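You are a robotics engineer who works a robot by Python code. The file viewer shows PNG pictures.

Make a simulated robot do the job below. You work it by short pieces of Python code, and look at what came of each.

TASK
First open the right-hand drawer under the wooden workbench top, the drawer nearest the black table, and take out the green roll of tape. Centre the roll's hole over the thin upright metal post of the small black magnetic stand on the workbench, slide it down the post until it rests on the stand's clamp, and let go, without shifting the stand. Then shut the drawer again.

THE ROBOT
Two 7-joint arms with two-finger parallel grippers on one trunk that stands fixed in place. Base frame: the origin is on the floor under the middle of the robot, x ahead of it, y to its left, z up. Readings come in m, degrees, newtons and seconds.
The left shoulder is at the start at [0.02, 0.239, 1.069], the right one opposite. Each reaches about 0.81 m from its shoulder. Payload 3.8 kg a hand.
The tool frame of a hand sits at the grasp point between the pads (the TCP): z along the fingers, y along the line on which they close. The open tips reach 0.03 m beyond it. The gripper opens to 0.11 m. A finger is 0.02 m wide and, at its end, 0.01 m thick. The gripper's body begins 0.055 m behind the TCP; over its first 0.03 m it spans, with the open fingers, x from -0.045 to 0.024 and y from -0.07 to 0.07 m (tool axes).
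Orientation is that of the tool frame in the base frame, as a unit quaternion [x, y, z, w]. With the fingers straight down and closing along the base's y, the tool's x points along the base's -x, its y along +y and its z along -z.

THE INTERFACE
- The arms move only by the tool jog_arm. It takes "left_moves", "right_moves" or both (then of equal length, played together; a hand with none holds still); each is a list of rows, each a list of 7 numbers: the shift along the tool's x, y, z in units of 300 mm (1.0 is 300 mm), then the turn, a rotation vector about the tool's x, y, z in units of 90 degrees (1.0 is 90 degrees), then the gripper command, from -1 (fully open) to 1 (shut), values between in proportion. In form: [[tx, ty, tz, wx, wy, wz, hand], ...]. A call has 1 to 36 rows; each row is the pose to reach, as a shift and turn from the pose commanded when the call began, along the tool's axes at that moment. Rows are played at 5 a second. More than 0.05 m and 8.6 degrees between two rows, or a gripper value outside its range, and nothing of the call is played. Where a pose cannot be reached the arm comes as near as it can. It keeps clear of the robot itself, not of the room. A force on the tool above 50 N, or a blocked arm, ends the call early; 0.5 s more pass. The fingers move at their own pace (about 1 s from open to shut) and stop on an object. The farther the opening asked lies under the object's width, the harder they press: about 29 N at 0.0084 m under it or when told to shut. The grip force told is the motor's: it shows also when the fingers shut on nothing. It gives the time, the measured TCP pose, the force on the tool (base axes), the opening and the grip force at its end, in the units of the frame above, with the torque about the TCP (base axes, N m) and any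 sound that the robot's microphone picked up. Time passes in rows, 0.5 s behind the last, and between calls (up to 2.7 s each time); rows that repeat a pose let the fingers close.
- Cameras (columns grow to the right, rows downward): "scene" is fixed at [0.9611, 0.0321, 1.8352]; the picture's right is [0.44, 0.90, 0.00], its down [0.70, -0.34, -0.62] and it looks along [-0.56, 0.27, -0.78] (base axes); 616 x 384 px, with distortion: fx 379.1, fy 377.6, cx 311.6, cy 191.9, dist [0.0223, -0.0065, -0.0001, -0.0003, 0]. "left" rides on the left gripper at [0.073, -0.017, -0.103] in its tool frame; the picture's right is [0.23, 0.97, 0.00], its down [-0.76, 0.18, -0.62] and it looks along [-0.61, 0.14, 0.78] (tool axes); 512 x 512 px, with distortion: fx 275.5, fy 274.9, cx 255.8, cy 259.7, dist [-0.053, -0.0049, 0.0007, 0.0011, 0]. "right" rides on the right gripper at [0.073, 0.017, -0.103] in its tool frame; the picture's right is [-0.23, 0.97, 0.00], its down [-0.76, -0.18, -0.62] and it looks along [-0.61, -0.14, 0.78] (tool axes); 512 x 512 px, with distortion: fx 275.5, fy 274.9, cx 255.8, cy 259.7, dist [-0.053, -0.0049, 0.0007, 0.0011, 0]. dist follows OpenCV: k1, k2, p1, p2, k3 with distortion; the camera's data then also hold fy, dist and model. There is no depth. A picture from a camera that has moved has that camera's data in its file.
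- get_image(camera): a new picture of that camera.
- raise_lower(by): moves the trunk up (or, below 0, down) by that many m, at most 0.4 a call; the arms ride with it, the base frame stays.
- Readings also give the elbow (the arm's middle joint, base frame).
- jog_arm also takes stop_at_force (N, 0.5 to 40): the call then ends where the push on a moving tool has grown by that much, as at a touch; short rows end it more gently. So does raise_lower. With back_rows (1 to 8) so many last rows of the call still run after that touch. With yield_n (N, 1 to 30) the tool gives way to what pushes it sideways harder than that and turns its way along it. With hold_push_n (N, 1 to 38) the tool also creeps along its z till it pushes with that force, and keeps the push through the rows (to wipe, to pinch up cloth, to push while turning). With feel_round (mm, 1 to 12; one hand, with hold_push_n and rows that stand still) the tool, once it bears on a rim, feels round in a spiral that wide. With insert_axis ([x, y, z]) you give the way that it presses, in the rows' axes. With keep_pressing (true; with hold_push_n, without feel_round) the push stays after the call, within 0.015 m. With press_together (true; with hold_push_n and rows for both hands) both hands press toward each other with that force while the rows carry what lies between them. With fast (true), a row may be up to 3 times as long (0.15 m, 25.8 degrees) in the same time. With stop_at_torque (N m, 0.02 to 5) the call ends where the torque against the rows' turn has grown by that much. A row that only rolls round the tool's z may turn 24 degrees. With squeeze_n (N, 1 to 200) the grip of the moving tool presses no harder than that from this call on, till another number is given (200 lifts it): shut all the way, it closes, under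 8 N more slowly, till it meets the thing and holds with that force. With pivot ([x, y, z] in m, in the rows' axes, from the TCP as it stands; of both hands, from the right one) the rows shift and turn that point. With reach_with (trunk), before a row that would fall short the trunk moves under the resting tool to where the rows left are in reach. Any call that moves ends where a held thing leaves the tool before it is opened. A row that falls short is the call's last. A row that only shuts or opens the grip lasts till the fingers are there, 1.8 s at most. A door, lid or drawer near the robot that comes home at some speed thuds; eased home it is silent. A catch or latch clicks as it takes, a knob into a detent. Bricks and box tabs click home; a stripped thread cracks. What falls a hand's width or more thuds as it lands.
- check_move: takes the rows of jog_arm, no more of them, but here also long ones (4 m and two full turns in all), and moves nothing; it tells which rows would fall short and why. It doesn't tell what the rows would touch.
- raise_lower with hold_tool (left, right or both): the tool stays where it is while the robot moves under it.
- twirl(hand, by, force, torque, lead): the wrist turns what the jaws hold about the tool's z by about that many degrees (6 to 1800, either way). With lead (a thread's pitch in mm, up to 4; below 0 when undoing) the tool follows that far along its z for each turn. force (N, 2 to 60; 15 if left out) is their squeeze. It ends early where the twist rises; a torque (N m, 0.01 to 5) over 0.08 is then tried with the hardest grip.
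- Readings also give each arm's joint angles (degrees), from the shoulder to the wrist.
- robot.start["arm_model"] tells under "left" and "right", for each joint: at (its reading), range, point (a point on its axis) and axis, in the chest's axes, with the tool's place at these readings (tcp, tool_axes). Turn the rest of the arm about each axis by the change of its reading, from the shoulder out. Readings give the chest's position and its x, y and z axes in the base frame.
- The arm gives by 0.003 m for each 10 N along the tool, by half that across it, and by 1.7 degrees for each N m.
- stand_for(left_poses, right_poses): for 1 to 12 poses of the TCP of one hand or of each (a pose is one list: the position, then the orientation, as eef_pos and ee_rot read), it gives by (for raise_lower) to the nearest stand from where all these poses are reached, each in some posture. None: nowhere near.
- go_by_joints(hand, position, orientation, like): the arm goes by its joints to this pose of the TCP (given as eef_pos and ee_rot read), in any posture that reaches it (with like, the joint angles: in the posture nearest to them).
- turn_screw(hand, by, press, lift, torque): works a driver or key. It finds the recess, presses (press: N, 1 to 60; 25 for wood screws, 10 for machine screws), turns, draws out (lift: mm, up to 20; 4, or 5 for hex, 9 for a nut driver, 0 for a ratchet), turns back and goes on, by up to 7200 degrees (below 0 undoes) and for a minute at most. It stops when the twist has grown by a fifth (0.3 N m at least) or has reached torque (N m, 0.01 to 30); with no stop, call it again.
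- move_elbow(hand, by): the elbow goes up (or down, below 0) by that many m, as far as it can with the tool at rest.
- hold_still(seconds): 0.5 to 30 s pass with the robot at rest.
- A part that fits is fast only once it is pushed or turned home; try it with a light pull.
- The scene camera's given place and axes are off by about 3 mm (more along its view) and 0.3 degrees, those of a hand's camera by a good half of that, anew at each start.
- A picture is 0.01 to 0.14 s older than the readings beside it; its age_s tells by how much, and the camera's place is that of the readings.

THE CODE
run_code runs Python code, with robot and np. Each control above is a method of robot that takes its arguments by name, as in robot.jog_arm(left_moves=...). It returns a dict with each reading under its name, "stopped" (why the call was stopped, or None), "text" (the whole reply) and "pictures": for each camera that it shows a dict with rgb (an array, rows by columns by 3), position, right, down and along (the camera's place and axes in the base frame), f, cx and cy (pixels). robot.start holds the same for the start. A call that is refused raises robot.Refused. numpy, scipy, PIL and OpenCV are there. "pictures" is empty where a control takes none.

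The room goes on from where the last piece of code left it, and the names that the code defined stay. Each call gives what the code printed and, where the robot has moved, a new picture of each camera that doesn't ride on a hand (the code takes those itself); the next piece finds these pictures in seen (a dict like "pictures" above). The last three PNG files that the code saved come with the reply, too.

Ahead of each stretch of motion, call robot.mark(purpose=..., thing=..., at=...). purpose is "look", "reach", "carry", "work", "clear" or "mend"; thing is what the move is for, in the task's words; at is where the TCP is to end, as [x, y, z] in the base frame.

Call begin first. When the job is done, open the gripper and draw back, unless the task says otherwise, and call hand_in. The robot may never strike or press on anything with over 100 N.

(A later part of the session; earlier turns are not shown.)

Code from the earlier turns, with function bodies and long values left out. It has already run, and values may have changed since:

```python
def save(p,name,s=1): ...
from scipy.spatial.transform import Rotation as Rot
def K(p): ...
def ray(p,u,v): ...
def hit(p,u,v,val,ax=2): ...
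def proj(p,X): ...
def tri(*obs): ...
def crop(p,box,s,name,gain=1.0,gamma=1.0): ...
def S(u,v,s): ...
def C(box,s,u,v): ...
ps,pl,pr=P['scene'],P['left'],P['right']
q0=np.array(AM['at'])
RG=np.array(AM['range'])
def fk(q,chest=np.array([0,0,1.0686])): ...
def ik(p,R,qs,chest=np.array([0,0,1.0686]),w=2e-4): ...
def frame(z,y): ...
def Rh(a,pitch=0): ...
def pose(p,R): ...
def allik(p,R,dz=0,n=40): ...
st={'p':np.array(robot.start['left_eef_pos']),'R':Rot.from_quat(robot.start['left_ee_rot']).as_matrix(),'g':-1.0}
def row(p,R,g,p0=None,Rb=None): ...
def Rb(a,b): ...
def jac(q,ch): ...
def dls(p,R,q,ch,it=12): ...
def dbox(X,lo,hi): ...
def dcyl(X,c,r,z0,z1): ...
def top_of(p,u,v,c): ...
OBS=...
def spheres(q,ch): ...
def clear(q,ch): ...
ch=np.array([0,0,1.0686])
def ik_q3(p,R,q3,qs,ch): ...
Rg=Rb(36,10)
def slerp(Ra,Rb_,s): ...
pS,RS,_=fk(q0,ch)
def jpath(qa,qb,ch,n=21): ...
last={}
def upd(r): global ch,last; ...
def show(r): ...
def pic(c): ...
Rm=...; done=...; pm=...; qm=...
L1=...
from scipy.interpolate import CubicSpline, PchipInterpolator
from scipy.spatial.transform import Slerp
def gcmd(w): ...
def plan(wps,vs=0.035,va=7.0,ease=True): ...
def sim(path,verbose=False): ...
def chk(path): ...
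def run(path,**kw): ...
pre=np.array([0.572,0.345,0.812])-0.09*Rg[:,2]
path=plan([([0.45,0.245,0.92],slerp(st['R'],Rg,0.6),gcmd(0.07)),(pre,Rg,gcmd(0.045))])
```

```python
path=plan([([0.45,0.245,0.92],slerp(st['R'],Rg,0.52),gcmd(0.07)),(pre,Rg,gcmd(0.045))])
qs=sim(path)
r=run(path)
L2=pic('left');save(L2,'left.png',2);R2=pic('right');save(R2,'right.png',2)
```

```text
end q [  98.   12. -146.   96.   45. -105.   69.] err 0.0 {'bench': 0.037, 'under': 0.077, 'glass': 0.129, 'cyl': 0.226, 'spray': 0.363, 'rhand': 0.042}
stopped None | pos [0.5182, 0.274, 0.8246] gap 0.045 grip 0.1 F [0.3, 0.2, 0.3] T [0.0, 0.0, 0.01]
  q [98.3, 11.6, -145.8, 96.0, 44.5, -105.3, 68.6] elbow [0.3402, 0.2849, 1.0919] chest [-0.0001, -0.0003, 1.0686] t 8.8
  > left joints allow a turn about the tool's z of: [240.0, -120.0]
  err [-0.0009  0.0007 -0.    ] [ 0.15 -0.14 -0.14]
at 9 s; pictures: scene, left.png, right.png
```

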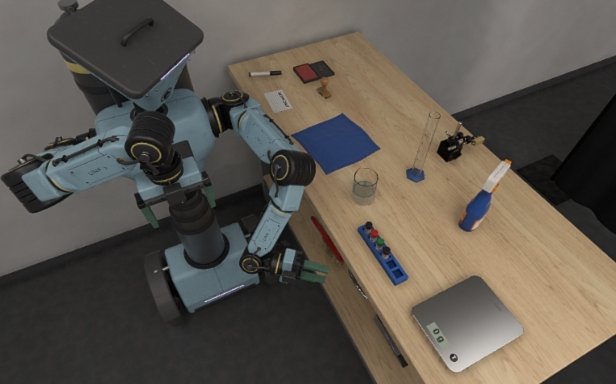

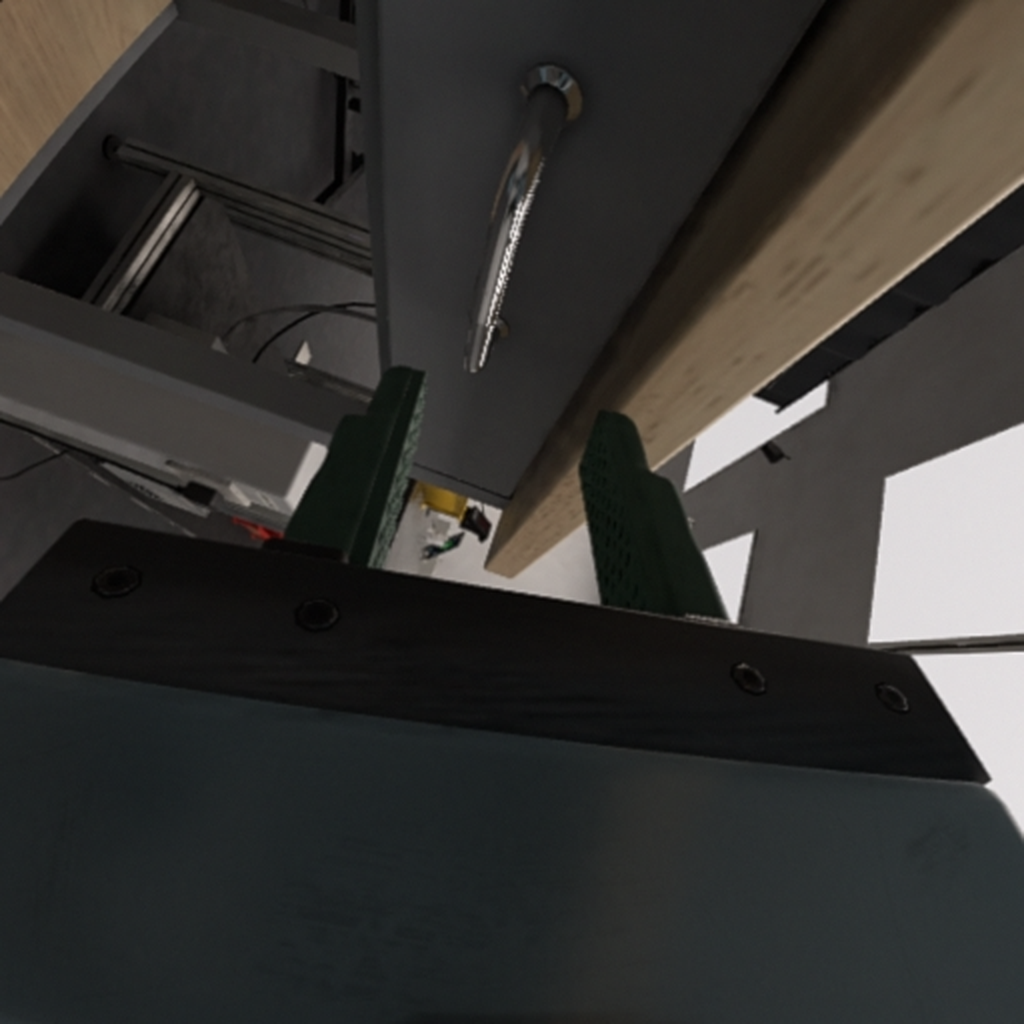

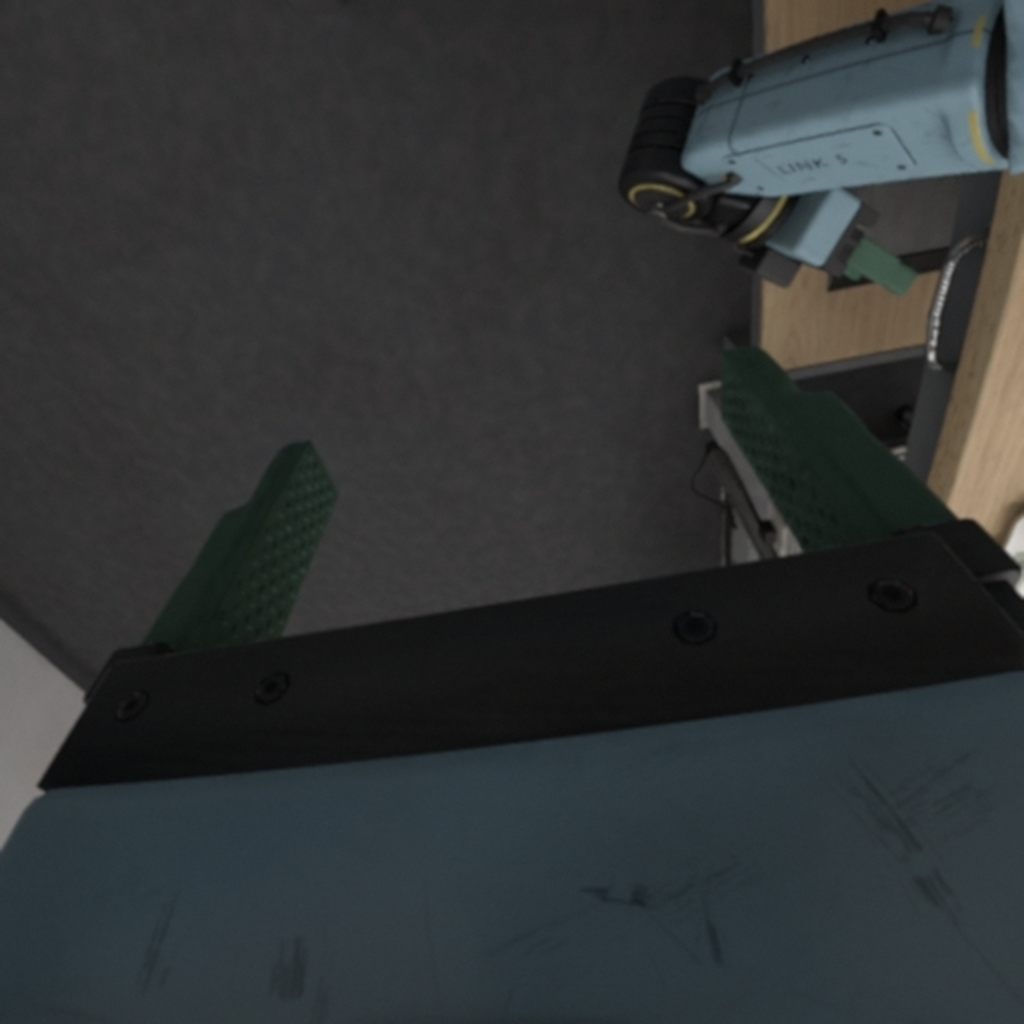

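```python
print(L2['position'])
print('far bend',tri((ps,*C((320,240),10,465,580)),(pr,*C((412,80),8,430,800)),(L2,*S(474,366,2))))
print('far bend2',tri((pr,*C((412,80),8,430,800)),(L2,*S(474,366,2))))
print('near foot',tri((pr,*C((412,80),8,660,295)),(L2,*S(551,95,2))))
for y in [0.385,0.39,0.395]:
    print(y,'feet',hit(L2,*S(551,95,2),y,1),hit(L2,*S(497,327,2),y,1),'front corners',hit(L2,*S(511,497,2),y,1),hit(L2,*S(378,100,2),y,1),hit(L2,*S(388,340,2),y,1))
for y in [0.355,0.36,0.365]:
    print(y,[hit(L2,*S(u,v,2),y,1) for u,v in [(520,190),(503,250),(490,300),(478,350)]])
print('bench lower edge',[hit(L2,*S(u,v,2),0.345,1) for u,v in [(490,570),(960,0)]],'upper',[hit(L2,*S(u,v,2),0.345,1) for u,v in [(511,577),(1020,185)]])
for z in [0.805,0.81]:
    print([hit(pr,*C((412,80),8,u,v),z) for u,v in [(650,300),(520,380),(485,480),(455,590),(438,700),(430,800),(520,830)]])
    print([hit(ps,*C((320,240),10,u,v),z) for u,v in [(295,300),(375,475),(465,580)]])
crop(L2,(180,0,360,260),4,'a.png',gamma=0.6)
```

```text
[0.3983 0.2288 0.8157]
far bend (array([0.6356, 0.3675, 0.7981]), [0.003470908346119944, 0.002859678594418188, 0.001593686891004703])
far bend2 (array([0.6379, 0.371 , 0.7973]), [0.0004685416905720132, 0.00046854169057207446])
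near foot (array([0.5231, 0.4022, 0.7966]), [0.0018303942143080348, 0.0018303942143080092])
0.385 feet [0.5087 0.385  0.7989] [0.622  0.385  0.8017] front corners [0.8423 0.385  0.8511] [0.531  0.385  0.7465] [0.6688 0.385  0.7462]
0.39 feet [0.5123 0.39   0.7983] [0.6292 0.39   0.8012] front corners [0.8565 0.39   0.8523] [0.5353 0.39   0.7443] [0.6775 0.39   0.744 ]
0.395 feet [0.5158 0.395  0.7978] [0.6363 0.395  0.8008] front corners [0.8707 0.395  0.8534] [0.5395 0.395  0.7421] [0.6861 0.395  0.7418]
0.355 [array([0.5159, 0.355 , 0.8005]), array([0.5398, 0.355 , 0.7998]), array([0.5654, 0.355 , 0.7994]), array([0.5987, 0.355 , 0.7993])]
0.36 [array([0.5205, 0.36  , 0.7999]), array([0.5454, 0.36  , 0.7992]), array([0.572 , 0.36  , 0.7988]), array([0.6067, 0.36  , 0.7986])]
0.365 [array([0.5252, 0.365 , 0.7993]), array([0.551 , 0.365 , 0.7985]), array([0.5786, 0.365 , 0.7981]), array([0.6146, 0.365 , 0.798 ])]
bench lower edge [array([0.9706, 0.345 , 0.8649]), array([0.4365, 0.345 , 0.86  ])] upper [array([0.9689, 0.345 , 0.8883]), array([0.4565, 0.345 , 0.8939])]
[array([0.5223, 0.3924, 0.805 ]), array([0.5347, 0.3663, 0.805 ]), array([0.5559, 0.3629, 0.805 ]), array([0.5806, 0.3611, 0.805 ]), array([0.6073, 0.3626, 0.805 ]), array([0.6334, 0.366 , 0.805 ]), array([0.6462, 0.3908, 0.805 ])]
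[array([0.5411, 0.3615, 0.805 ]), array([0.5997, 0.3548, 0.805 ]), array([0.6383, 0.3616, 0.805 ])]
[array([0.5205, 0.3886, 0.81  ]), array([0.5328, 0.3628, 0.81  ]), array([0.5538, 0.3594, 0.81  ]), array([0.5783, 0.3576, 0.81  ]), array([0.6047, 0.3591, 0.81  ]), array([0.6305, 0.3625, 0.81  ]), array([0.6432, 0.387 , 0.81  ])]
[array([0.5431, 0.3599, 0.81  ]), array([0.6014, 0.3532, 0.81  ]), array([0.6398, 0.36  , 0.81  ])]
at 9 s; pictures: a.png
```

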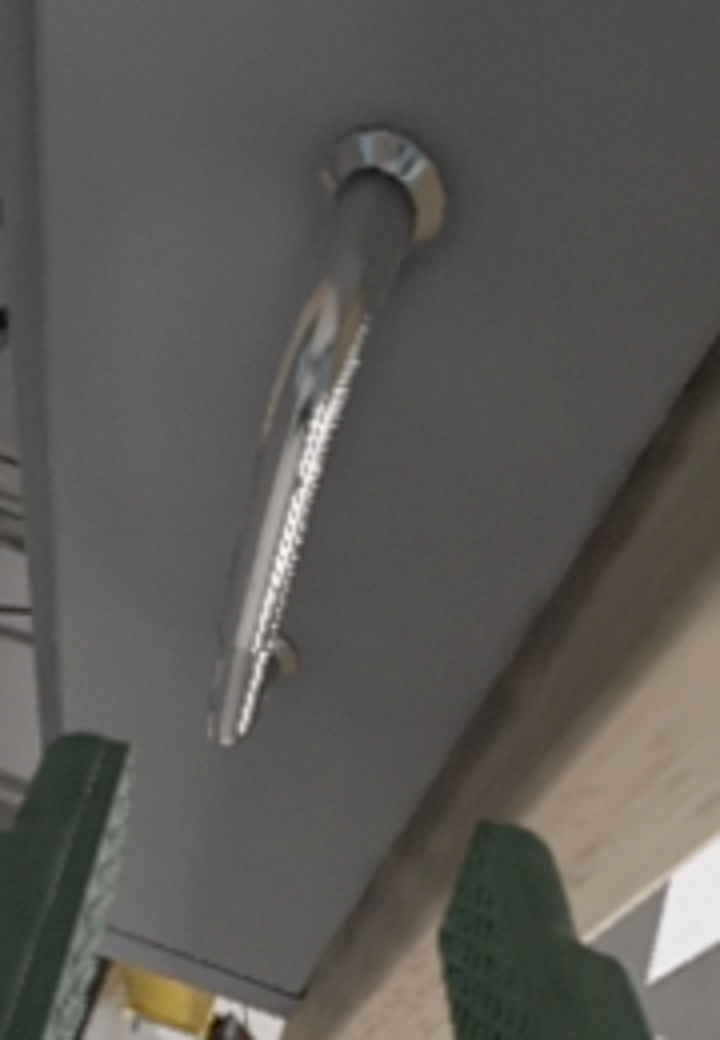

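```python
OBS['under']=lambda X:dbox(X,[-0.49,0.398,0.73],[1.01,0.99,0.90])
gh=np.array([0.577,0.353,0.8008])
path=plan([(gh-0.04*Rg[:,2],Rg,gcmd(0.04)),(gh,Rg,gcmd(0.035))],vs=0.02)
sim(path)
robot.mark(purpose='reach',thing='right-hand drawer handle',at=gh.tolist())
r=run(path)
L3=pic('left');save(L3,'left.png',2)
if r['stopped'] is None and np.linalg.norm(r['left_wrist_force'])<4:
    r=run([(gh,Rg,1.0)]*2)
    L4=pic('left');save(L4,'a.png',2)
```

```text
end q [  93.   19. -147.   82.   35.  -93.   61.] err 0.0001 {'bench': 0.006, 'under': 0.01, 'glass': 0.081, 'cyl': 0.287, 'spray': 0.294, 'rhand': 0.16}
stopped None | pos [0.5763, 0.3527, 0.8001] gap 0.0361 grip 0.0 F [0.1, -0.8, -0.5] T [0.0, 0.0, -0.01]
  q [85.9, 26.9, -130.8, 81.8, 21.5, -98.2, 51.2] elbow [0.3124, 0.3654, 1.029] chest [0.0005, -0.0003, 1.0685] t 10.8
  > left joints allow a turn about the tool's z of: [230.0, -180.0]
  err [-0.0007 -0.0003 -0.0007] [0.07 0.18 0.27]
stopped None | pos [0.5762, 0.3529, 0.7999] gap 0.0112 grip 29.2 F [0.1, 0.5, -0.4] T [0.02, 0.16, -0.03]
  q [85.9, 27.0, -130.8, 81.8, 21.6, -98.1, 51.0] elbow [0.3161, 0.3641, 1.0296] chest [0.0006, -0.0001, 1.0685] t 11.7
  > left joints allow a turn about the tool's z of: [230.0, -180.0]
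  err [-0.0008 -0.0001 -0.0009] [0.12 0.33 0.26]
at 12 s; pictures: scene, left.png, a.png
```

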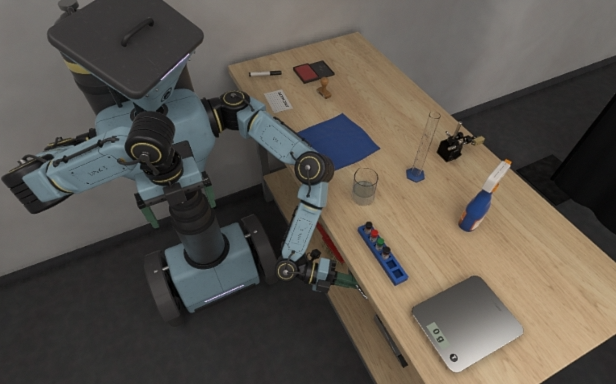

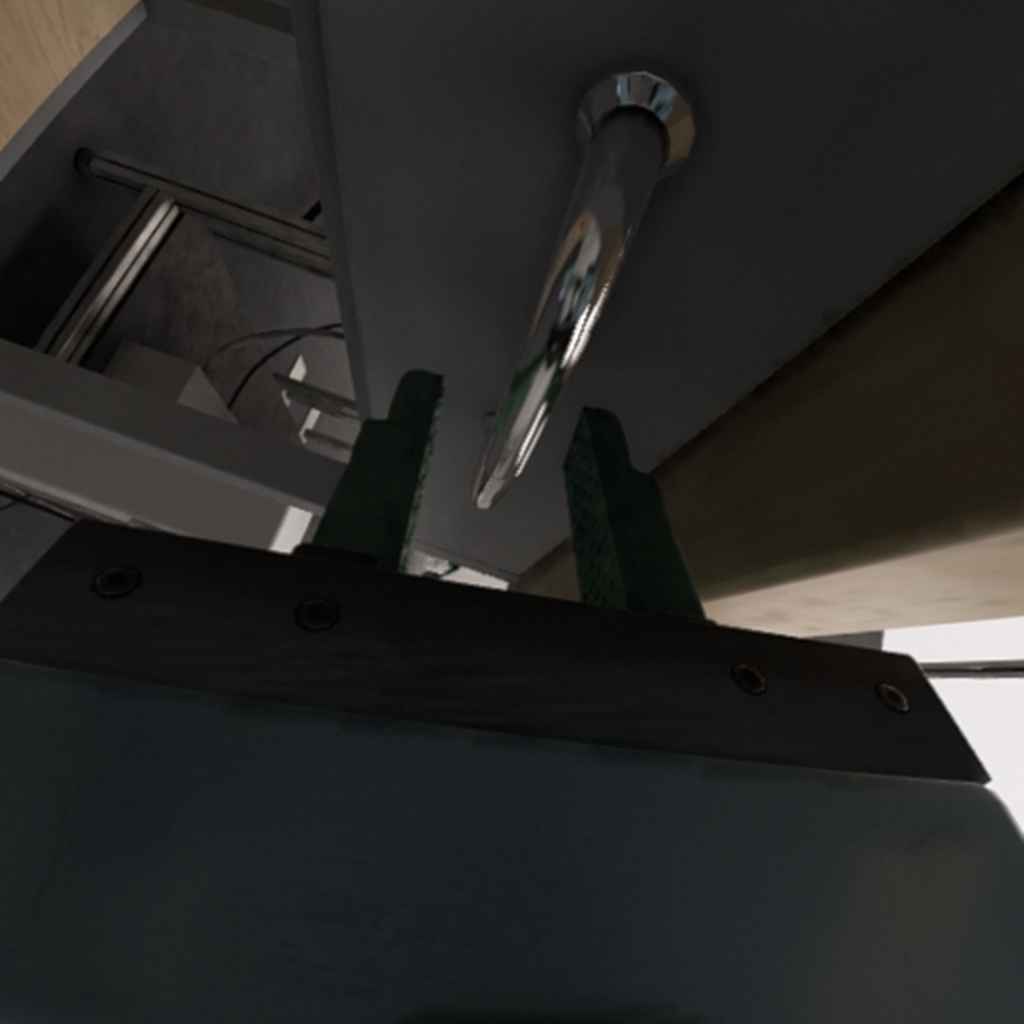

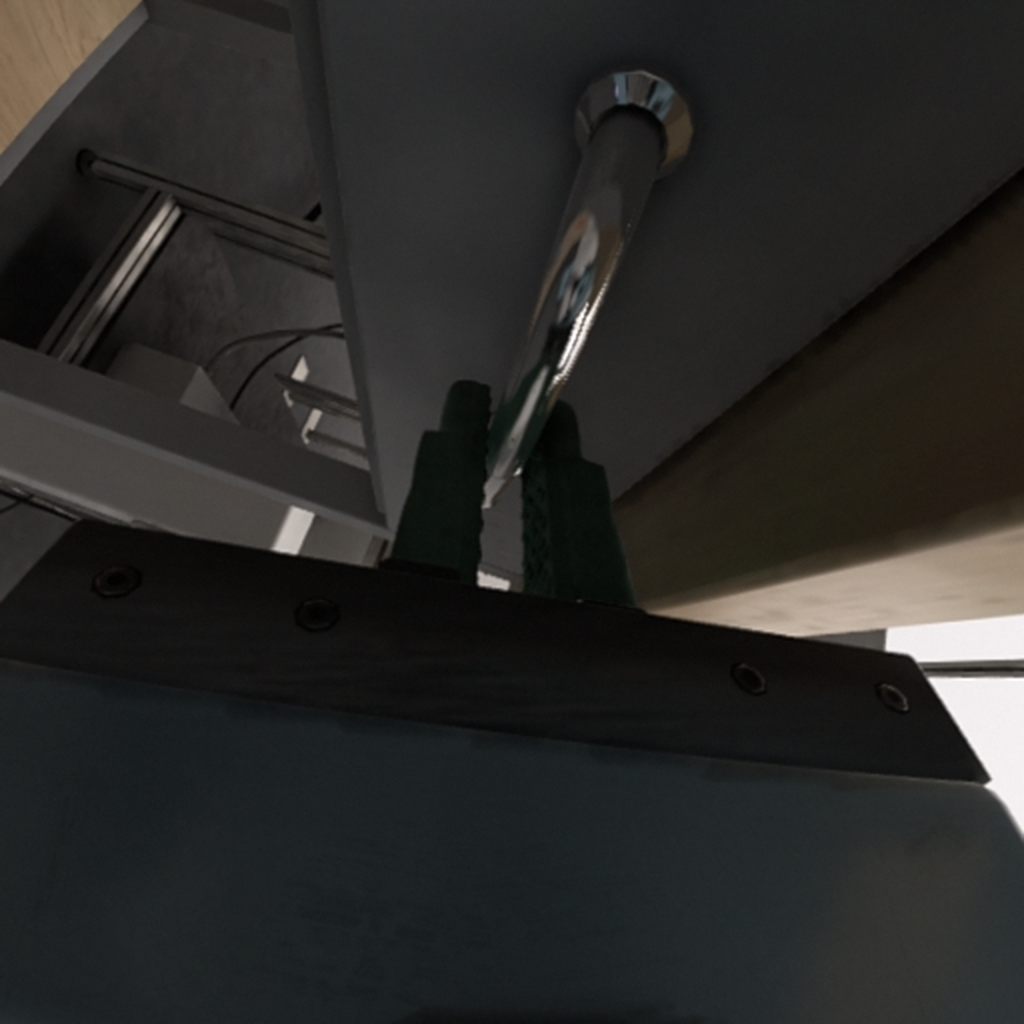

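```python
print('foot',tri((L3,*S(636,130,2)),(L2,*S(551,95,2))))
tgt=gh+[0,-0.22,0]
path=plan([(tgt,Rg,1.0)],vs=0.014)
sim(path);chk(path)
robot.mark(purpose='work',thing='right-hand drawer',at=tgt.tolist())
r=run(path)
L5=pic('left');save(L5,'left.png',1);R5=pic('right');save(R5,'right.png',2);S5=pic('scene');crop(S5,(220,170,460,384),5,'a.png',gamma=0.7)
```

```text
foot (array([0.5189, 0.3989, 0.7974]), [0.00029055126254805063, 0.00029055126254807996])
end q [  78.   -3. -123.   60.   29. -108.   45.] err 0.0001 {'bench': 0.011, 'under': 0.015, 'glass': 0.043, 'cyl': 0.256, 'spray': 0.298, 'rhand': 0.145}
every row is in reach
stopped None | pos [0.5757, 0.1351, 0.8015] gap 0.0112 grip 29.0 F [-2.0, 3.4, 0.6] T [0.13, 0.28, 0.33]
  q [76.1, -2.4, -118.2, 58.6, 24.6, -109.7, 41.8] elbow [0.3304, 0.1985, 0.9774] chest [0.0005, -0.0001, 1.0684] t 15.7
  > left joints allow a turn about the tool's z of: [220.0, -160.0]
  err [-0.0013  0.0021  0.0007] [0.45 0.63 0.93]
at 16 s; pictures: scene, left.png, right.png, a.png
```

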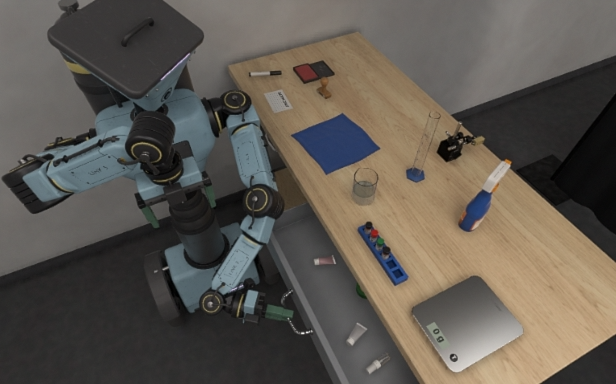

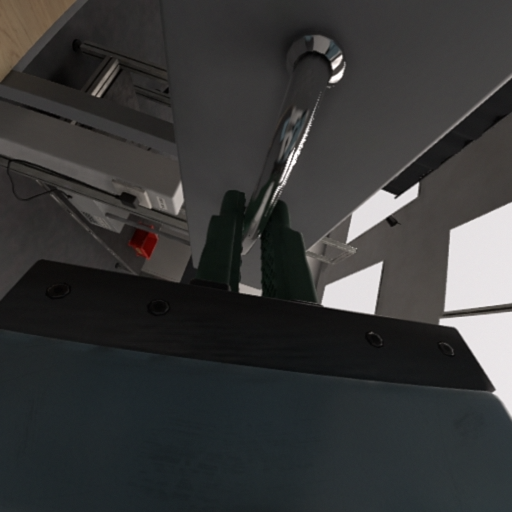

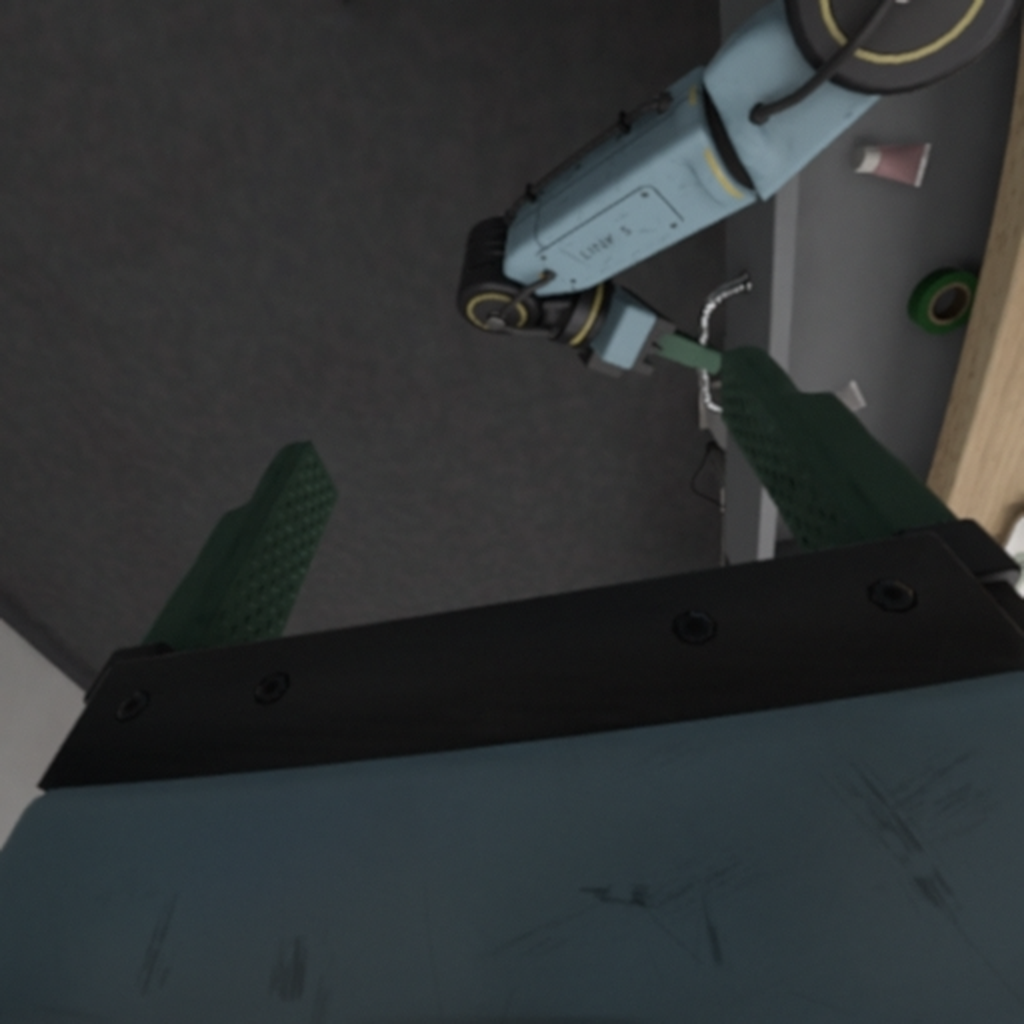

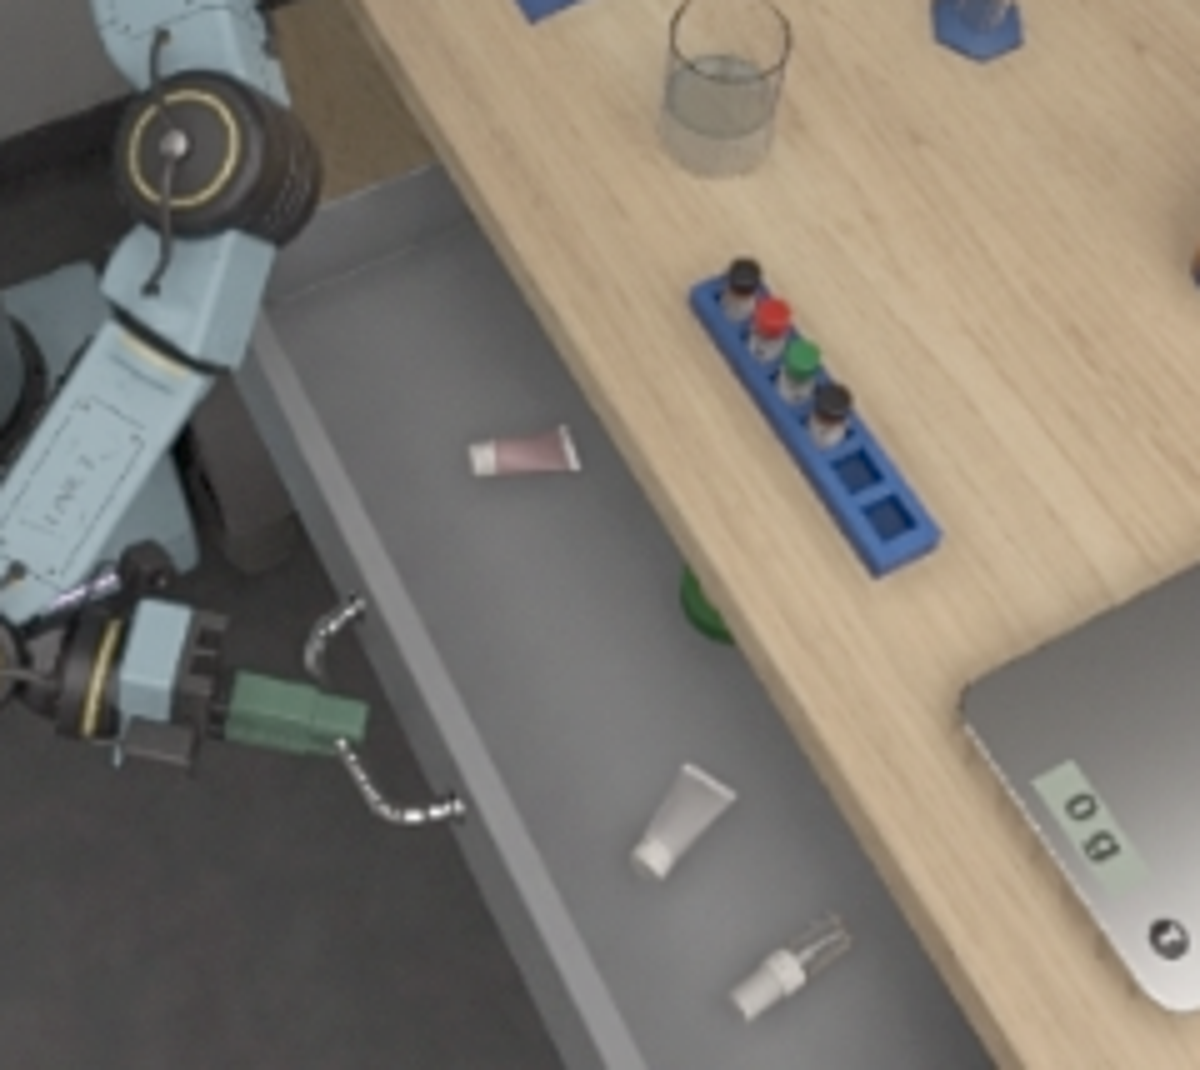

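```python
bx=(220,170)
print('tube corner',tri((S5,*C(bx,5,580,468)),(R5,*S(920,187,2))),tri((S5,*C(bx,5,567,427)),(R5,*S(930,143,2))))
print('tube2',tri((S5,*C(bx,5,688,765)),(R5,*S(853,381,2))),tri((S5,*C(bx,5,736,796)),(R5,*S(865,405,2))))
print('side wall top',[hit(S5,*C(bx,5,u,v),0.83) for u,v in [(325,208),(440,163)]],'bottom',[hit(S5,*C(bx,5,u,v),0.755) for u,v in [(280,300),(475,225)]])
print('front top',[hit(S5,*C(bx,5,u,v),0.855) for u,v in [(250,335),(265,315),(610,1065),(645,1065)]])
crop(R5,(440,120,500,180),16,'a.png',gamma=0.6)
print(hit(R5,*S(950,304,2),0.775))
```

```text
tube corner (array([0.4849, 0.3502, 0.763 ]), [0.0024965059464448266, 0.002496505946444853]) (array([0.4519, 0.3588, 0.7552]), [0.0023976158533774894, 0.0023976158533774612])
tube2 (array([0.6734, 0.3198, 0.7501]), [0.002462138549311131, 0.0024621385493109904]) (array([0.7022, 0.3334, 0.7571]), [0.0024728870345460743, 0.0024728870345462005])
side wall top [array([0.277 , 0.2685, 0.83  ]), array([0.2767, 0.3517, 0.83  ])] bottom [array([0.2828, 0.2284, 0.755 ]), array([0.285 , 0.3739, 0.755 ])]
front top [array([0.3608, 0.1843, 0.855 ]), array([0.3516, 0.1978, 0.855 ]), array([0.808 , 0.1853, 0.855 ]), array([0.8152, 0.2001, 0.855 ])]
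[0.5938 0.3941 0.775 ]
at 16 s; pictures: a.png
```

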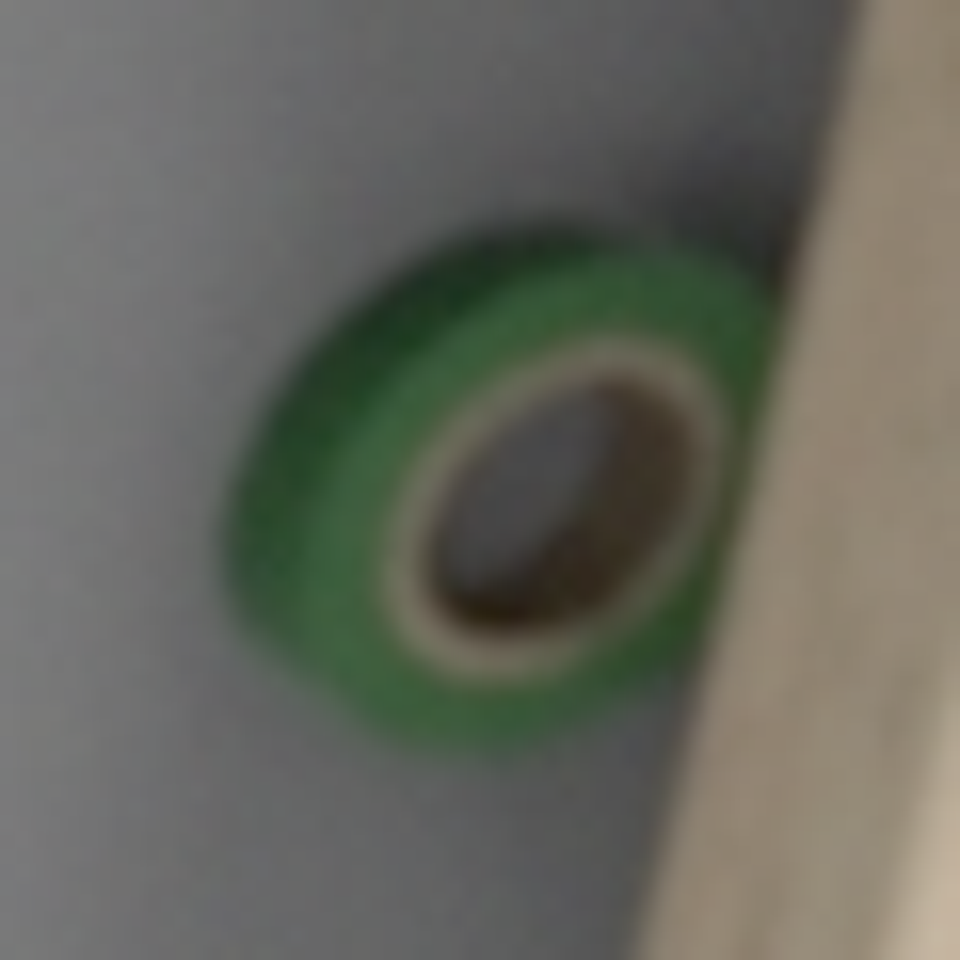

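```python
def Rt(phi,tau):
    f=np.radians(phi);t=np.radians(tau)
    return frame([np.sin(t)*np.cos(f),np.sin(t)*np.sin(f),-np.cos(t)],[-np.sin(f),np.cos(f),0])
for d in [0.07,0.085,0.10]:
    path=plan([(st['p']+[0,-d,0],Rg,1.0)],vs=0.014);qs=sim(path);chk(path);print(fk(qs[-1],ch)[2][3])
yc=0.314
OBS['dfront']=lambda X:dbox(X,[0.27,yc-0.213,0.742],[0.89,yc-0.195,0.855])
for phi,tau in [(30,35),(40,35),(50,35),(40,40)]:
    R=Rt(phi,tau);p=np.array([0.594,yc,0.782])-0.011*np.array([np.cos(np.radians(phi)),np.sin(np.radians(phi)),0])
    q,e=ik_q3(p,R,-125,[80,20,-125,60,60,-60,30],ch);print(phi,tau,q.round(0),round(e,3),fk(q,ch)[2][3],clear(q,ch))
for phi,tau in [(35,35),(45,35),(35,40),(45,40)]:
  for dz in [0.05,0.15]:
    R=Rt(phi,tau);p=np.array([0.346,0.852,1.02])-0.011*np.array([np.cos(np.radians(phi)),np.sin(np.radians(phi)),0])
    c2=ch+[0,0,dz]
    for q3 in [-125,-60]:
        q,e=ik_q3(p,R,q3,[-q3,70,q3,40,90,-50,0],c2);print(phi,tau,dz,q.round(0),round(e,3),fk(q,c2)[2][3],clear(q,c2))
```

```text
end q [  72.  -16. -118.   40.   24. -106.   38.] err 0.0001 {'bench': 0.103, 'under': 0.151, 'glass': 0.197, 'cyl': 0.419, 'spray': 0.479, 'rhand': 0.14}
every row is in reach
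[0.3046 0.1246 0.9631]
end q [  71.  -20. -118.   34.   24. -104.   36.] err 0.0002 {'bench': 0.102, 'under': 0.151, 'glass': 0.196, 'cyl': 0.418, 'spray': 0.478, 'rhand': 0.14}
every row is in reach
[0.2935 0.1038 0.9584]
end q [  62.  -23.  -92.   26.   -7. -103.   27.] err 0.0019 {'bench': 0.102, 'under': 0.151, 'glass': 0.196, 'cyl': 0.419, 'spray': 0.478, 'rhand': 0.14}
left hand would fall short: row 9, 10 (row 9: the arm would meet the robot's body; short by 0.007 m and 0.0 degrees; the last pose is in reach with the trunk moved by -0.15 m; with reach_with the robot looks for a place from which the rows are in reach)
[0.273  0.0878 0.9331]
30 35 [  97.   38. -125.   88.   56.  -58.   98.] 0.0 [0.2886 0.4195 1.0842] {'bench': 0.0, 'under': 0.026, 'glass': 0.045, 'cyl': 0.207, 'spray': 0.31, 'rhand': 0.235, 'dfront': 0.085}
40 35 [  97.   35. -125.   84.   60.  -63.  105.] 0.0 [0.2998 0.4018 1.0836] {'bench': 0.001, 'under': 0.034, 'glass': 0.051, 'cyl': 0.221, 'spray': 0.319, 'rhand': 0.224, 'dfront': 0.067}
50 35 [  96.   31. -125.   80.   64.  -68.  112.] 0.0 [0.3101 0.383  1.0818] {'bench': 0.007, 'under': 0.043, 'glass': 0.056, 'cyl': 0.237, 'spray': 0.329, 'rhand': 0.214, 'dfront': 0.052}
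40 40 [  96.   34. -125.   87.   53.  -66.  110.] 0.0 [0.3004 0.4011 1.0789] {'bench': 0.007, 'under': 0.038, 'glass': 0.047, 'cyl': 0.222, 'spray': 0.323, 'rhand': 0.226, 'dfront': 0.065}
35 35 0.05 [ 138.   89. -125.   47.   87.  -65.   -9.] 0.0 [0.0533 0.5606 1.1293] {'bench': 0.092, 'under': 0.092, 'glass': 0.23, 'cyl': 0.058, 'spray': 0.172, 'rhand': 0.298, 'dfront': 0.327}
35 35 0.05 [ 75.  89. -60.  47.  84. -66.  -9.] 0.0 [0.0544 0.5606 1.1248] {'bench': 0.092, 'under': 0.092, 'glass': 0.23, 'cyl': 0.058, 'spray': 0.172, 'rhand': 0.298, 'dfront': 0.327}
35 35 0.15 [ 114.   90. -125.   47.  104.  -47.  -11.] 0.0 [0.051  0.561  1.2134] {'bench': 0.092, 'under': 0.092, 'glass': 0.23, 'cyl': 0.058, 'spray': 0.172, 'rhand': 0.295, 'dfront': 0.402}
35 35 0.15 [ 50.  90. -60.  47. 103. -48. -10.] 0.0 [0.0508 0.561  1.2121] {'bench': 0.092, 'under': 0.092, 'glass': 0.23, 'cyl': 0.058, 'spray': 0.172, 'rhand': 0.295, 'dfront': 0.402}
45 35 0.05 [ 138.   90. -125.   52.   78.  -66.    7.] 0.0 [0.0501 0.561  1.1261] {'bench': 0.092, 'under': 0.092, 'glass': 0.213, 'cyl': 0.044, 'spray': 0.164, 'rhand': 0.298, 'dfront': 0.327}
45 35 0.05 [ 74.  90. -60.  52.  78. -66.   7.] 0.0 [0.0504 0.561  1.125 ] {'bench': 0.092, 'under': 0.092, 'glass': 0.213, 'cyl': 0.044, 'spray': 0.164, 'rhand': 0.298, 'dfront': 0.327}
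45 35 0.15 [ 115.   90. -125.   53.   90.  -48.    9.] 0.0 [0.0473 0.5613 1.2124] {'bench': 0.092, 'under': 0.092, 'glass': 0.213, 'cyl': 0.044, 'spray': 0.164, 'rhand': 0.295, 'dfront': 0.402}
45 35 0.15 [ 49.  90. -60.  53.  91. -47.   9.] 0.0 [0.0476 0.5613 1.2146] {'bench': 0.092, 'under': 0.092, 'glass': 0.213, 'cyl': 0.044, 'spray': 0.164, 'rhand': 0.295, 'dfront': 0.402}
35 40 0.05 [ 143.   94. -125.   53.   81.  -62.   -7.] 0.0 [0.0351 0.562  1.1097] {'bench': 0.093, 'under': 0.093, 'glass': 0.228, 'cyl': 0.058, 'spray': 0.176, 'rhand': 0.298, 'dfront': 0.327}
35 40 0.05 [ 68.  94. -60.  53.  90. -57.  -6.] 0.0 [0.0304 0.5621 1.1303] {'bench': 0.093, 'under': 0.093, 'glass': 0.228, 'cyl': 0.058, 'spray': 0.176, 'rhand': 0.298, 'dfront': 0.327}
35 40 0.15 [ 116.   94. -125.   53.   99.  -42.   -8.] 0.0 [0.0313 0.562  1.2049] {'bench': 0.093, 'under': 0.093, 'glass': 0.228, 'cyl': 0.058, 'spray': 0.176, 'rhand': 0.295, 'dfront': 0.402}
35 40 0.15 [ 42.  93. -60.  53. 109. -38. -10.] 0.0 [0.0357 0.5621 1.2236] {'bench': 0.093, 'under': 0.093, 'glass': 0.228, 'cyl': 0.058, 'spray': 0.176, 'rhand': 0.295, 'dfront': 0.402}
45 40 0.05 [ 142.   94. -125.   58.   72.  -63.   10.] 0.0 [0.0333 0.562  1.1074] {'bench': 0.093, 'under': 0.093, 'glass': 0.209, 'cyl': 0.045, 'spray': 0.167, 'rhand': 0.298, 'dfront': 0.327}
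45 40 0.05 [ 67.  94. -60.  58.  80. -57.  11.] 0.0 [0.0283 0.5621 1.1312] {'bench': 0.093, 'under': 0.093, 'glass': 0.209, 'cyl': 0.045, 'spray': 0.167, 'rhand': 0.298, 'dfront': 0.327}
45 40 0.15 [ 117.   94. -125.   58.   84.  -43.   14.] 0.0 [0.029  0.562  1.2038] {'bench': 0.093, 'under': 0.093, 'glass': 0.209, 'cyl': 0.045, 'spray': 0.167, 'rhand': 0.295, 'dfront': 0.402}
45 40 0.15 [ 43.  94. -60.  58.  92. -38.  14.] 0.0 [0.0338 0.5621 1.2258] {'bench': 0.093, 'under': 0.093, 'glass': 0.209, 'cyl': 0.045, 'spray': 0.167, 'rhand': 0.295, 'dfront': 0.402}
at 16 s; pictures: scene
```

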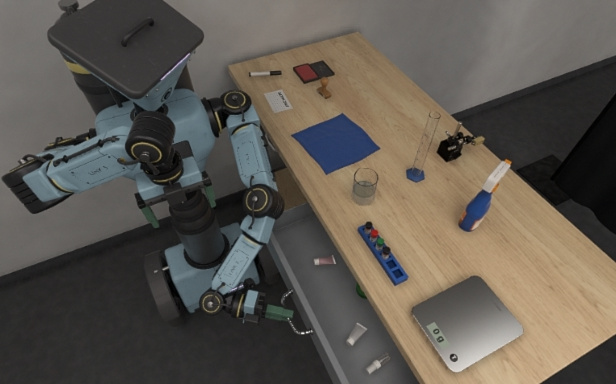

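```python
yc=0.309
OBS['dfront']=lambda X:dbox(X,[0.27,yc-0.213,0.742],[0.89,yc-0.195,0.855])
OBS['dside']=lambda X:dbox(X,[0.27,yc-0.213,0.742],[0.29,0.4,0.845])
pe=st['p']+[-0.001,-0.085,0]
Rr=Rt(45,38)
pg=np.array([0.594,yc,0.782])-0.011*np.array([.707,.707,0])
path=plan([(pe,Rg,1.0),(pe+[-0.05,-0.035,0.005],Rg,0.3),(pe+[-0.07,-0.03,0.13],slerp(Rg,Rr,0.25),0),([0.50,0.15,0.95],slerp(Rg,Rr,0.8),-0.5),(pg-0.11*Rr[:,2],Rr,-0.6)])
sim(path,True);chk(path)
```

```text
[0.577  0.1185 0.8008] [  76.   -5. -118.   57.   24. -109.   42.] 0.0 [0.33 0.19 0.98] {'bench': 0.111, 'under': 0.16, 'glass': 0.207, 'cyl': 0.429, 'spray': 0.488, 'rhand': 0.15, 'dfront': -0.003, 'dside': 0.066}
[0.5768 0.0899 0.8008] [  74.  -10. -118.   49.   24. -108.   40.] 0.0 [0.32 0.16 0.97] {'bench': 0.135, 'under': 0.175, 'glass': 0.238, 'cyl': 0.46, 'spray': 0.519, 'rhand': 0.142, 'dfront': -0.012, 'dside': 0.06}
[0.5763 0.0582 0.8008] [  72.  -17. -118.   39.   24. -106.   37.] 0.0001 [0.3  0.12 0.96] {'bench': 0.142, 'under': 0.177, 'glass': 0.277, 'cyl': 0.488, 'spray': 0.56, 'rhand': 0.14, 'dfront': 0.003, 'dside': 0.052}
[0.5637 0.0321 0.8015] [  70.  -22. -118.   34.   24. -106.   37.] 0.0001 [0.29 0.1  0.96] {'bench': 0.143, 'under': 0.177, 'glass': 0.298, 'cyl': 0.498, 'spray': 0.587, 'rhand': 0.142, 'dfront': 0.029, 'dside': 0.048}
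[0.5289 0.0136 0.805 ] [  69.  -22. -118.   35.   24. -106.   37.] 0.0367 [0.29 0.1  0.95] {'bench': 0.143, 'under': 0.177, 'glass': 0.299, 'cyl': 0.499, 'spray': 0.588, 'rhand': 0.147, 'dfront': 0.03, 'dside': 0.043}
[0.5189 0.0133 0.8228] [  72.  -22. -118.   35.   28. -106.   41.] 0.0505 [0.29 0.1  0.97] {'bench': 0.144, 'under': 0.177, 'glass': 0.297, 'cyl': 0.498, 'spray': 0.585, 'rhand': 0.133, 'dfront': 0.028, 'dside': 0.056}
[0.5124 0.0144 0.866 ] [  79.  -22. -118.   37.   36. -106.   44.] 0.0676 [0.3 0.1 1. ] {'bench': 0.144, 'under': 0.177, 'glass': 0.295, 'cyl': 0.496, 'spray': 0.581, 'rhand': 0.1, 'dfront': 0.034, 'dside': 0.089}
[0.5081 0.0161 0.9104] [  84.  -23. -118.   27.   43. -106.   42.] 0.0972 [0.3  0.09 1.02] {'bench': 0.144, 'under': 0.177, 'glass': 0.3, 'cyl': 0.498, 'spray': 0.573, 'rhand': 0.075, 'dfront': 0.024, 'dside': 0.114}
[0.5058 0.0183 0.9314] [  75.  -23.  -77.   21.   -2. -106.   35.] 0.1137 [0.3  0.09 1.  ] {'bench': 0.144, 'under': 0.177, 'glass': 0.302, 'cyl': 0.5, 'spray': 0.564, 'rhand': 0.095, 'dfront': 0.02, 'dside': 0.094}
[0.5044 0.0251 0.9363] [  77.  -23.  -72.   21.   -2. -106.   37.] 0.1133 [0.3  0.09 1.01] {'bench': 0.144, 'under': 0.177, 'glass': 0.301, 'cyl': 0.499, 'spray': 0.563, 'rhand': 0.084, 'dfront': 0.029, 'dside': 0.105}
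[0.5031 0.0382 0.9405] [  85.  -23.  -87.   21.   22. -106.   45.] 0.1072 [0.3  0.09 1.04] {'bench': 0.144, 'under': 0.177, 'glass': 0.303, 'cyl': 0.499, 'spray': 0.572, 'rhand': 0.053, 'dfront': 0.059, 'dside': 0.136}
[0.502  0.0563 0.9439] [  85.  -23.  -83.   21.   22. -106.   49.] 0.1064 [0.31 0.09 1.05] {'bench': 0.144, 'under': 0.177, 'glass': 0.303, 'cyl': 0.499, 'spray': 0.575, 'rhand': 0.049, 'dfront': 0.066, 'dside': 0.14}
[0.5012 0.0777 0.9465] [  87.  -23.  -79.   21.   22. -106.   53.] 0.1139 [0.31 0.09 1.06] {'bench': 0.144, 'under': 0.177, 'glass': 0.304, 'cyl': 0.498, 'spray': 0.58, 'rhand': 0.039, 'dfront': 0.082, 'dside': 0.15}
[0.5005 0.1012 0.9484] [  88.  -23.  -74.   21.   22. -106.   57.] 0.1278 [0.31 0.09 1.07] {'bench': 0.144, 'under': 0.177, 'glass': 0.304, 'cyl': 0.498, 'spray': 0.585, 'rhand': 0.03, 'dfront': 0.097, 'dside': 0.159}
[0.5002 0.1251 0.9496] [  89.  -23.  -66.   21.   18. -106.   60.] 0.1481 [0.31 0.09 1.08] {'bench': 0.144, 'under': 0.177, 'glass': 0.305, 'cyl': 0.498, 'spray': 0.586, 'rhand': 0.009, 'dfront': 0.114, 'dside': 0.168}
[0.5    0.1481 0.95  ] [  92.  -21.  -61.   21.   18. -106.   62.] 0.1662 [0.31 0.1  1.09] {'bench': 0.144, 'under': 0.177, 'glass': 0.299, 'cyl': 0.494, 'spray': 0.573, 'rhand': -0.016, 'dfront': 0.13, 'dside': 0.185}
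[0.5029 0.1709 0.9439] [  94.  -19.  -56.   21.   16. -106.   63.] 0.1818 [0.32 0.11 1.1 ] {'bench': 0.144, 'under': 0.177, 'glass': 0.294, 'cyl': 0.489, 'spray': 0.56, 'rhand': -0.034, 'dfront': 0.14, 'dside': 0.194}
[0.5115 0.1959 0.9258] [  94.  -19.  -54.   21.   16. -106.   66.] 0.207 [0.31 0.11 1.11] {'bench': 0.144, 'under': 0.177, 'glass': 0.295, 'cyl': 0.489, 'spray': 0.562, 'rhand': -0.044, 'dfront': 0.151, 'dside': 0.2}
[0.5236 0.2226 0.9002] [  94.  -19.  -54.   21.   16. -106.   70.] 0.2274 [0.32 0.11 1.1 ] {'bench': 0.144, 'under': 0.177, 'glass': 0.294, 'cyl': 0.489, 'spray': 0.562, 'rhand': -0.037, 'dfront': 0.142, 'dside': 0.196}
[0.5336 0.2434 0.8787] [  93.  -19.  -54.   21.   16. -106.   73.] 0.2463 [0.32 0.11 1.1 ] {'bench': 0.144, 'under': 0.177, 'glass': 0.293, 'cyl': 0.488, 'spray': 0.562, 'rhand': -0.031, 'dfront': 0.136, 'dside': 0.192}
[0.5383 0.2533 0.8687] [  93.  -19.  -54.   21.   16. -106.   74.] 0.256 [0.32 0.11 1.1 ] {'bench': 0.144, 'under': 0.177, 'glass': 0.293, 'cyl': 0.488, 'spray': 0.562, 'rhand': -0.029, 'dfront': 0.134, 'dside': 0.191}
end q [  93.  -19.  -54.   21.   16. -106.   74.] err 0.256 {'bench': 0.111, 'under': 0.16, 'glass': 0.207, 'cyl': 0.429, 'spray': 0.488, 'rhand': -0.044, 'dfront': -0.012, 'dside': 0.043}
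every row is in reach
at 16 s; pictures: scene
```

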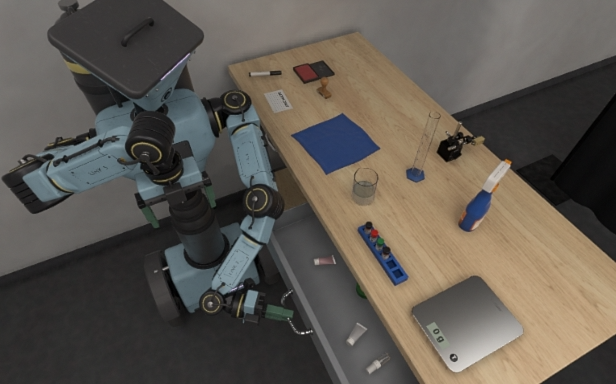

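```python
from scipy.optimize import lsq_linear
def dls(p,R,q,ch,it=15):
    q=np.clip(np.array(q,float),RG[:,0]+1.01,RG[:,1]-1.01)
    for _ in range(it):
        pp,RR,J=jac(q,ch);e=np.r_[p-pp,Rot.from_matrix(R@RR.T).as_rotvec()]
        if np.linalg.norm(e)<2e-4:break
        dq=np.degrees(lsq_linear(np.vstack([J,0.01*np.eye(7)]),np.r_[e,np.zeros(7)],bounds=(np.radians(RG[:,0]+1-q)-1e-9,np.radians(RG[:,1]-1-q)+1e-9)).x)
        q=q+dq*min(1,15/(np.abs(dq).max()+1e-9))
    return q,np.linalg.norm(fk(q,ch)[0]-p)
path=plan([(pe,Rg,1.0)],vs=0.012)
robot.mark(purpose='work',thing='right-hand drawer',at=pe.tolist())
r=run(path,stop_at_force=18)
R6=pic('right');save(R6,'right.png',2);S6=pic('scene');crop(S6,(180,170,420,384),5,'a.png',gamma=0.7);L6=pic('left');save(L6,'left.png',1)
```

```text
stopped None | pos [0.5763, 0.05, 0.8] gap 0.0112 grip 29.2 F [-0.3, 2.4, 0.0] T [0.15, 0.26, 0.33]
  q [70.4, -20.8, -118.6, 31.9, 25.0, -103.7, 35.4] elbow [0.2919, 0.101, 0.9571] chest [0.0006, -0.0, 1.0686] t 19.6
  > left joints allow a turn about the tool's z of: [100.0, -140.0]
  err [ 0.0003  0.002  -0.0008] [0.28 0.59 0.85]
at 20 s; pictures: scene, right.png, a.png, left.png
```

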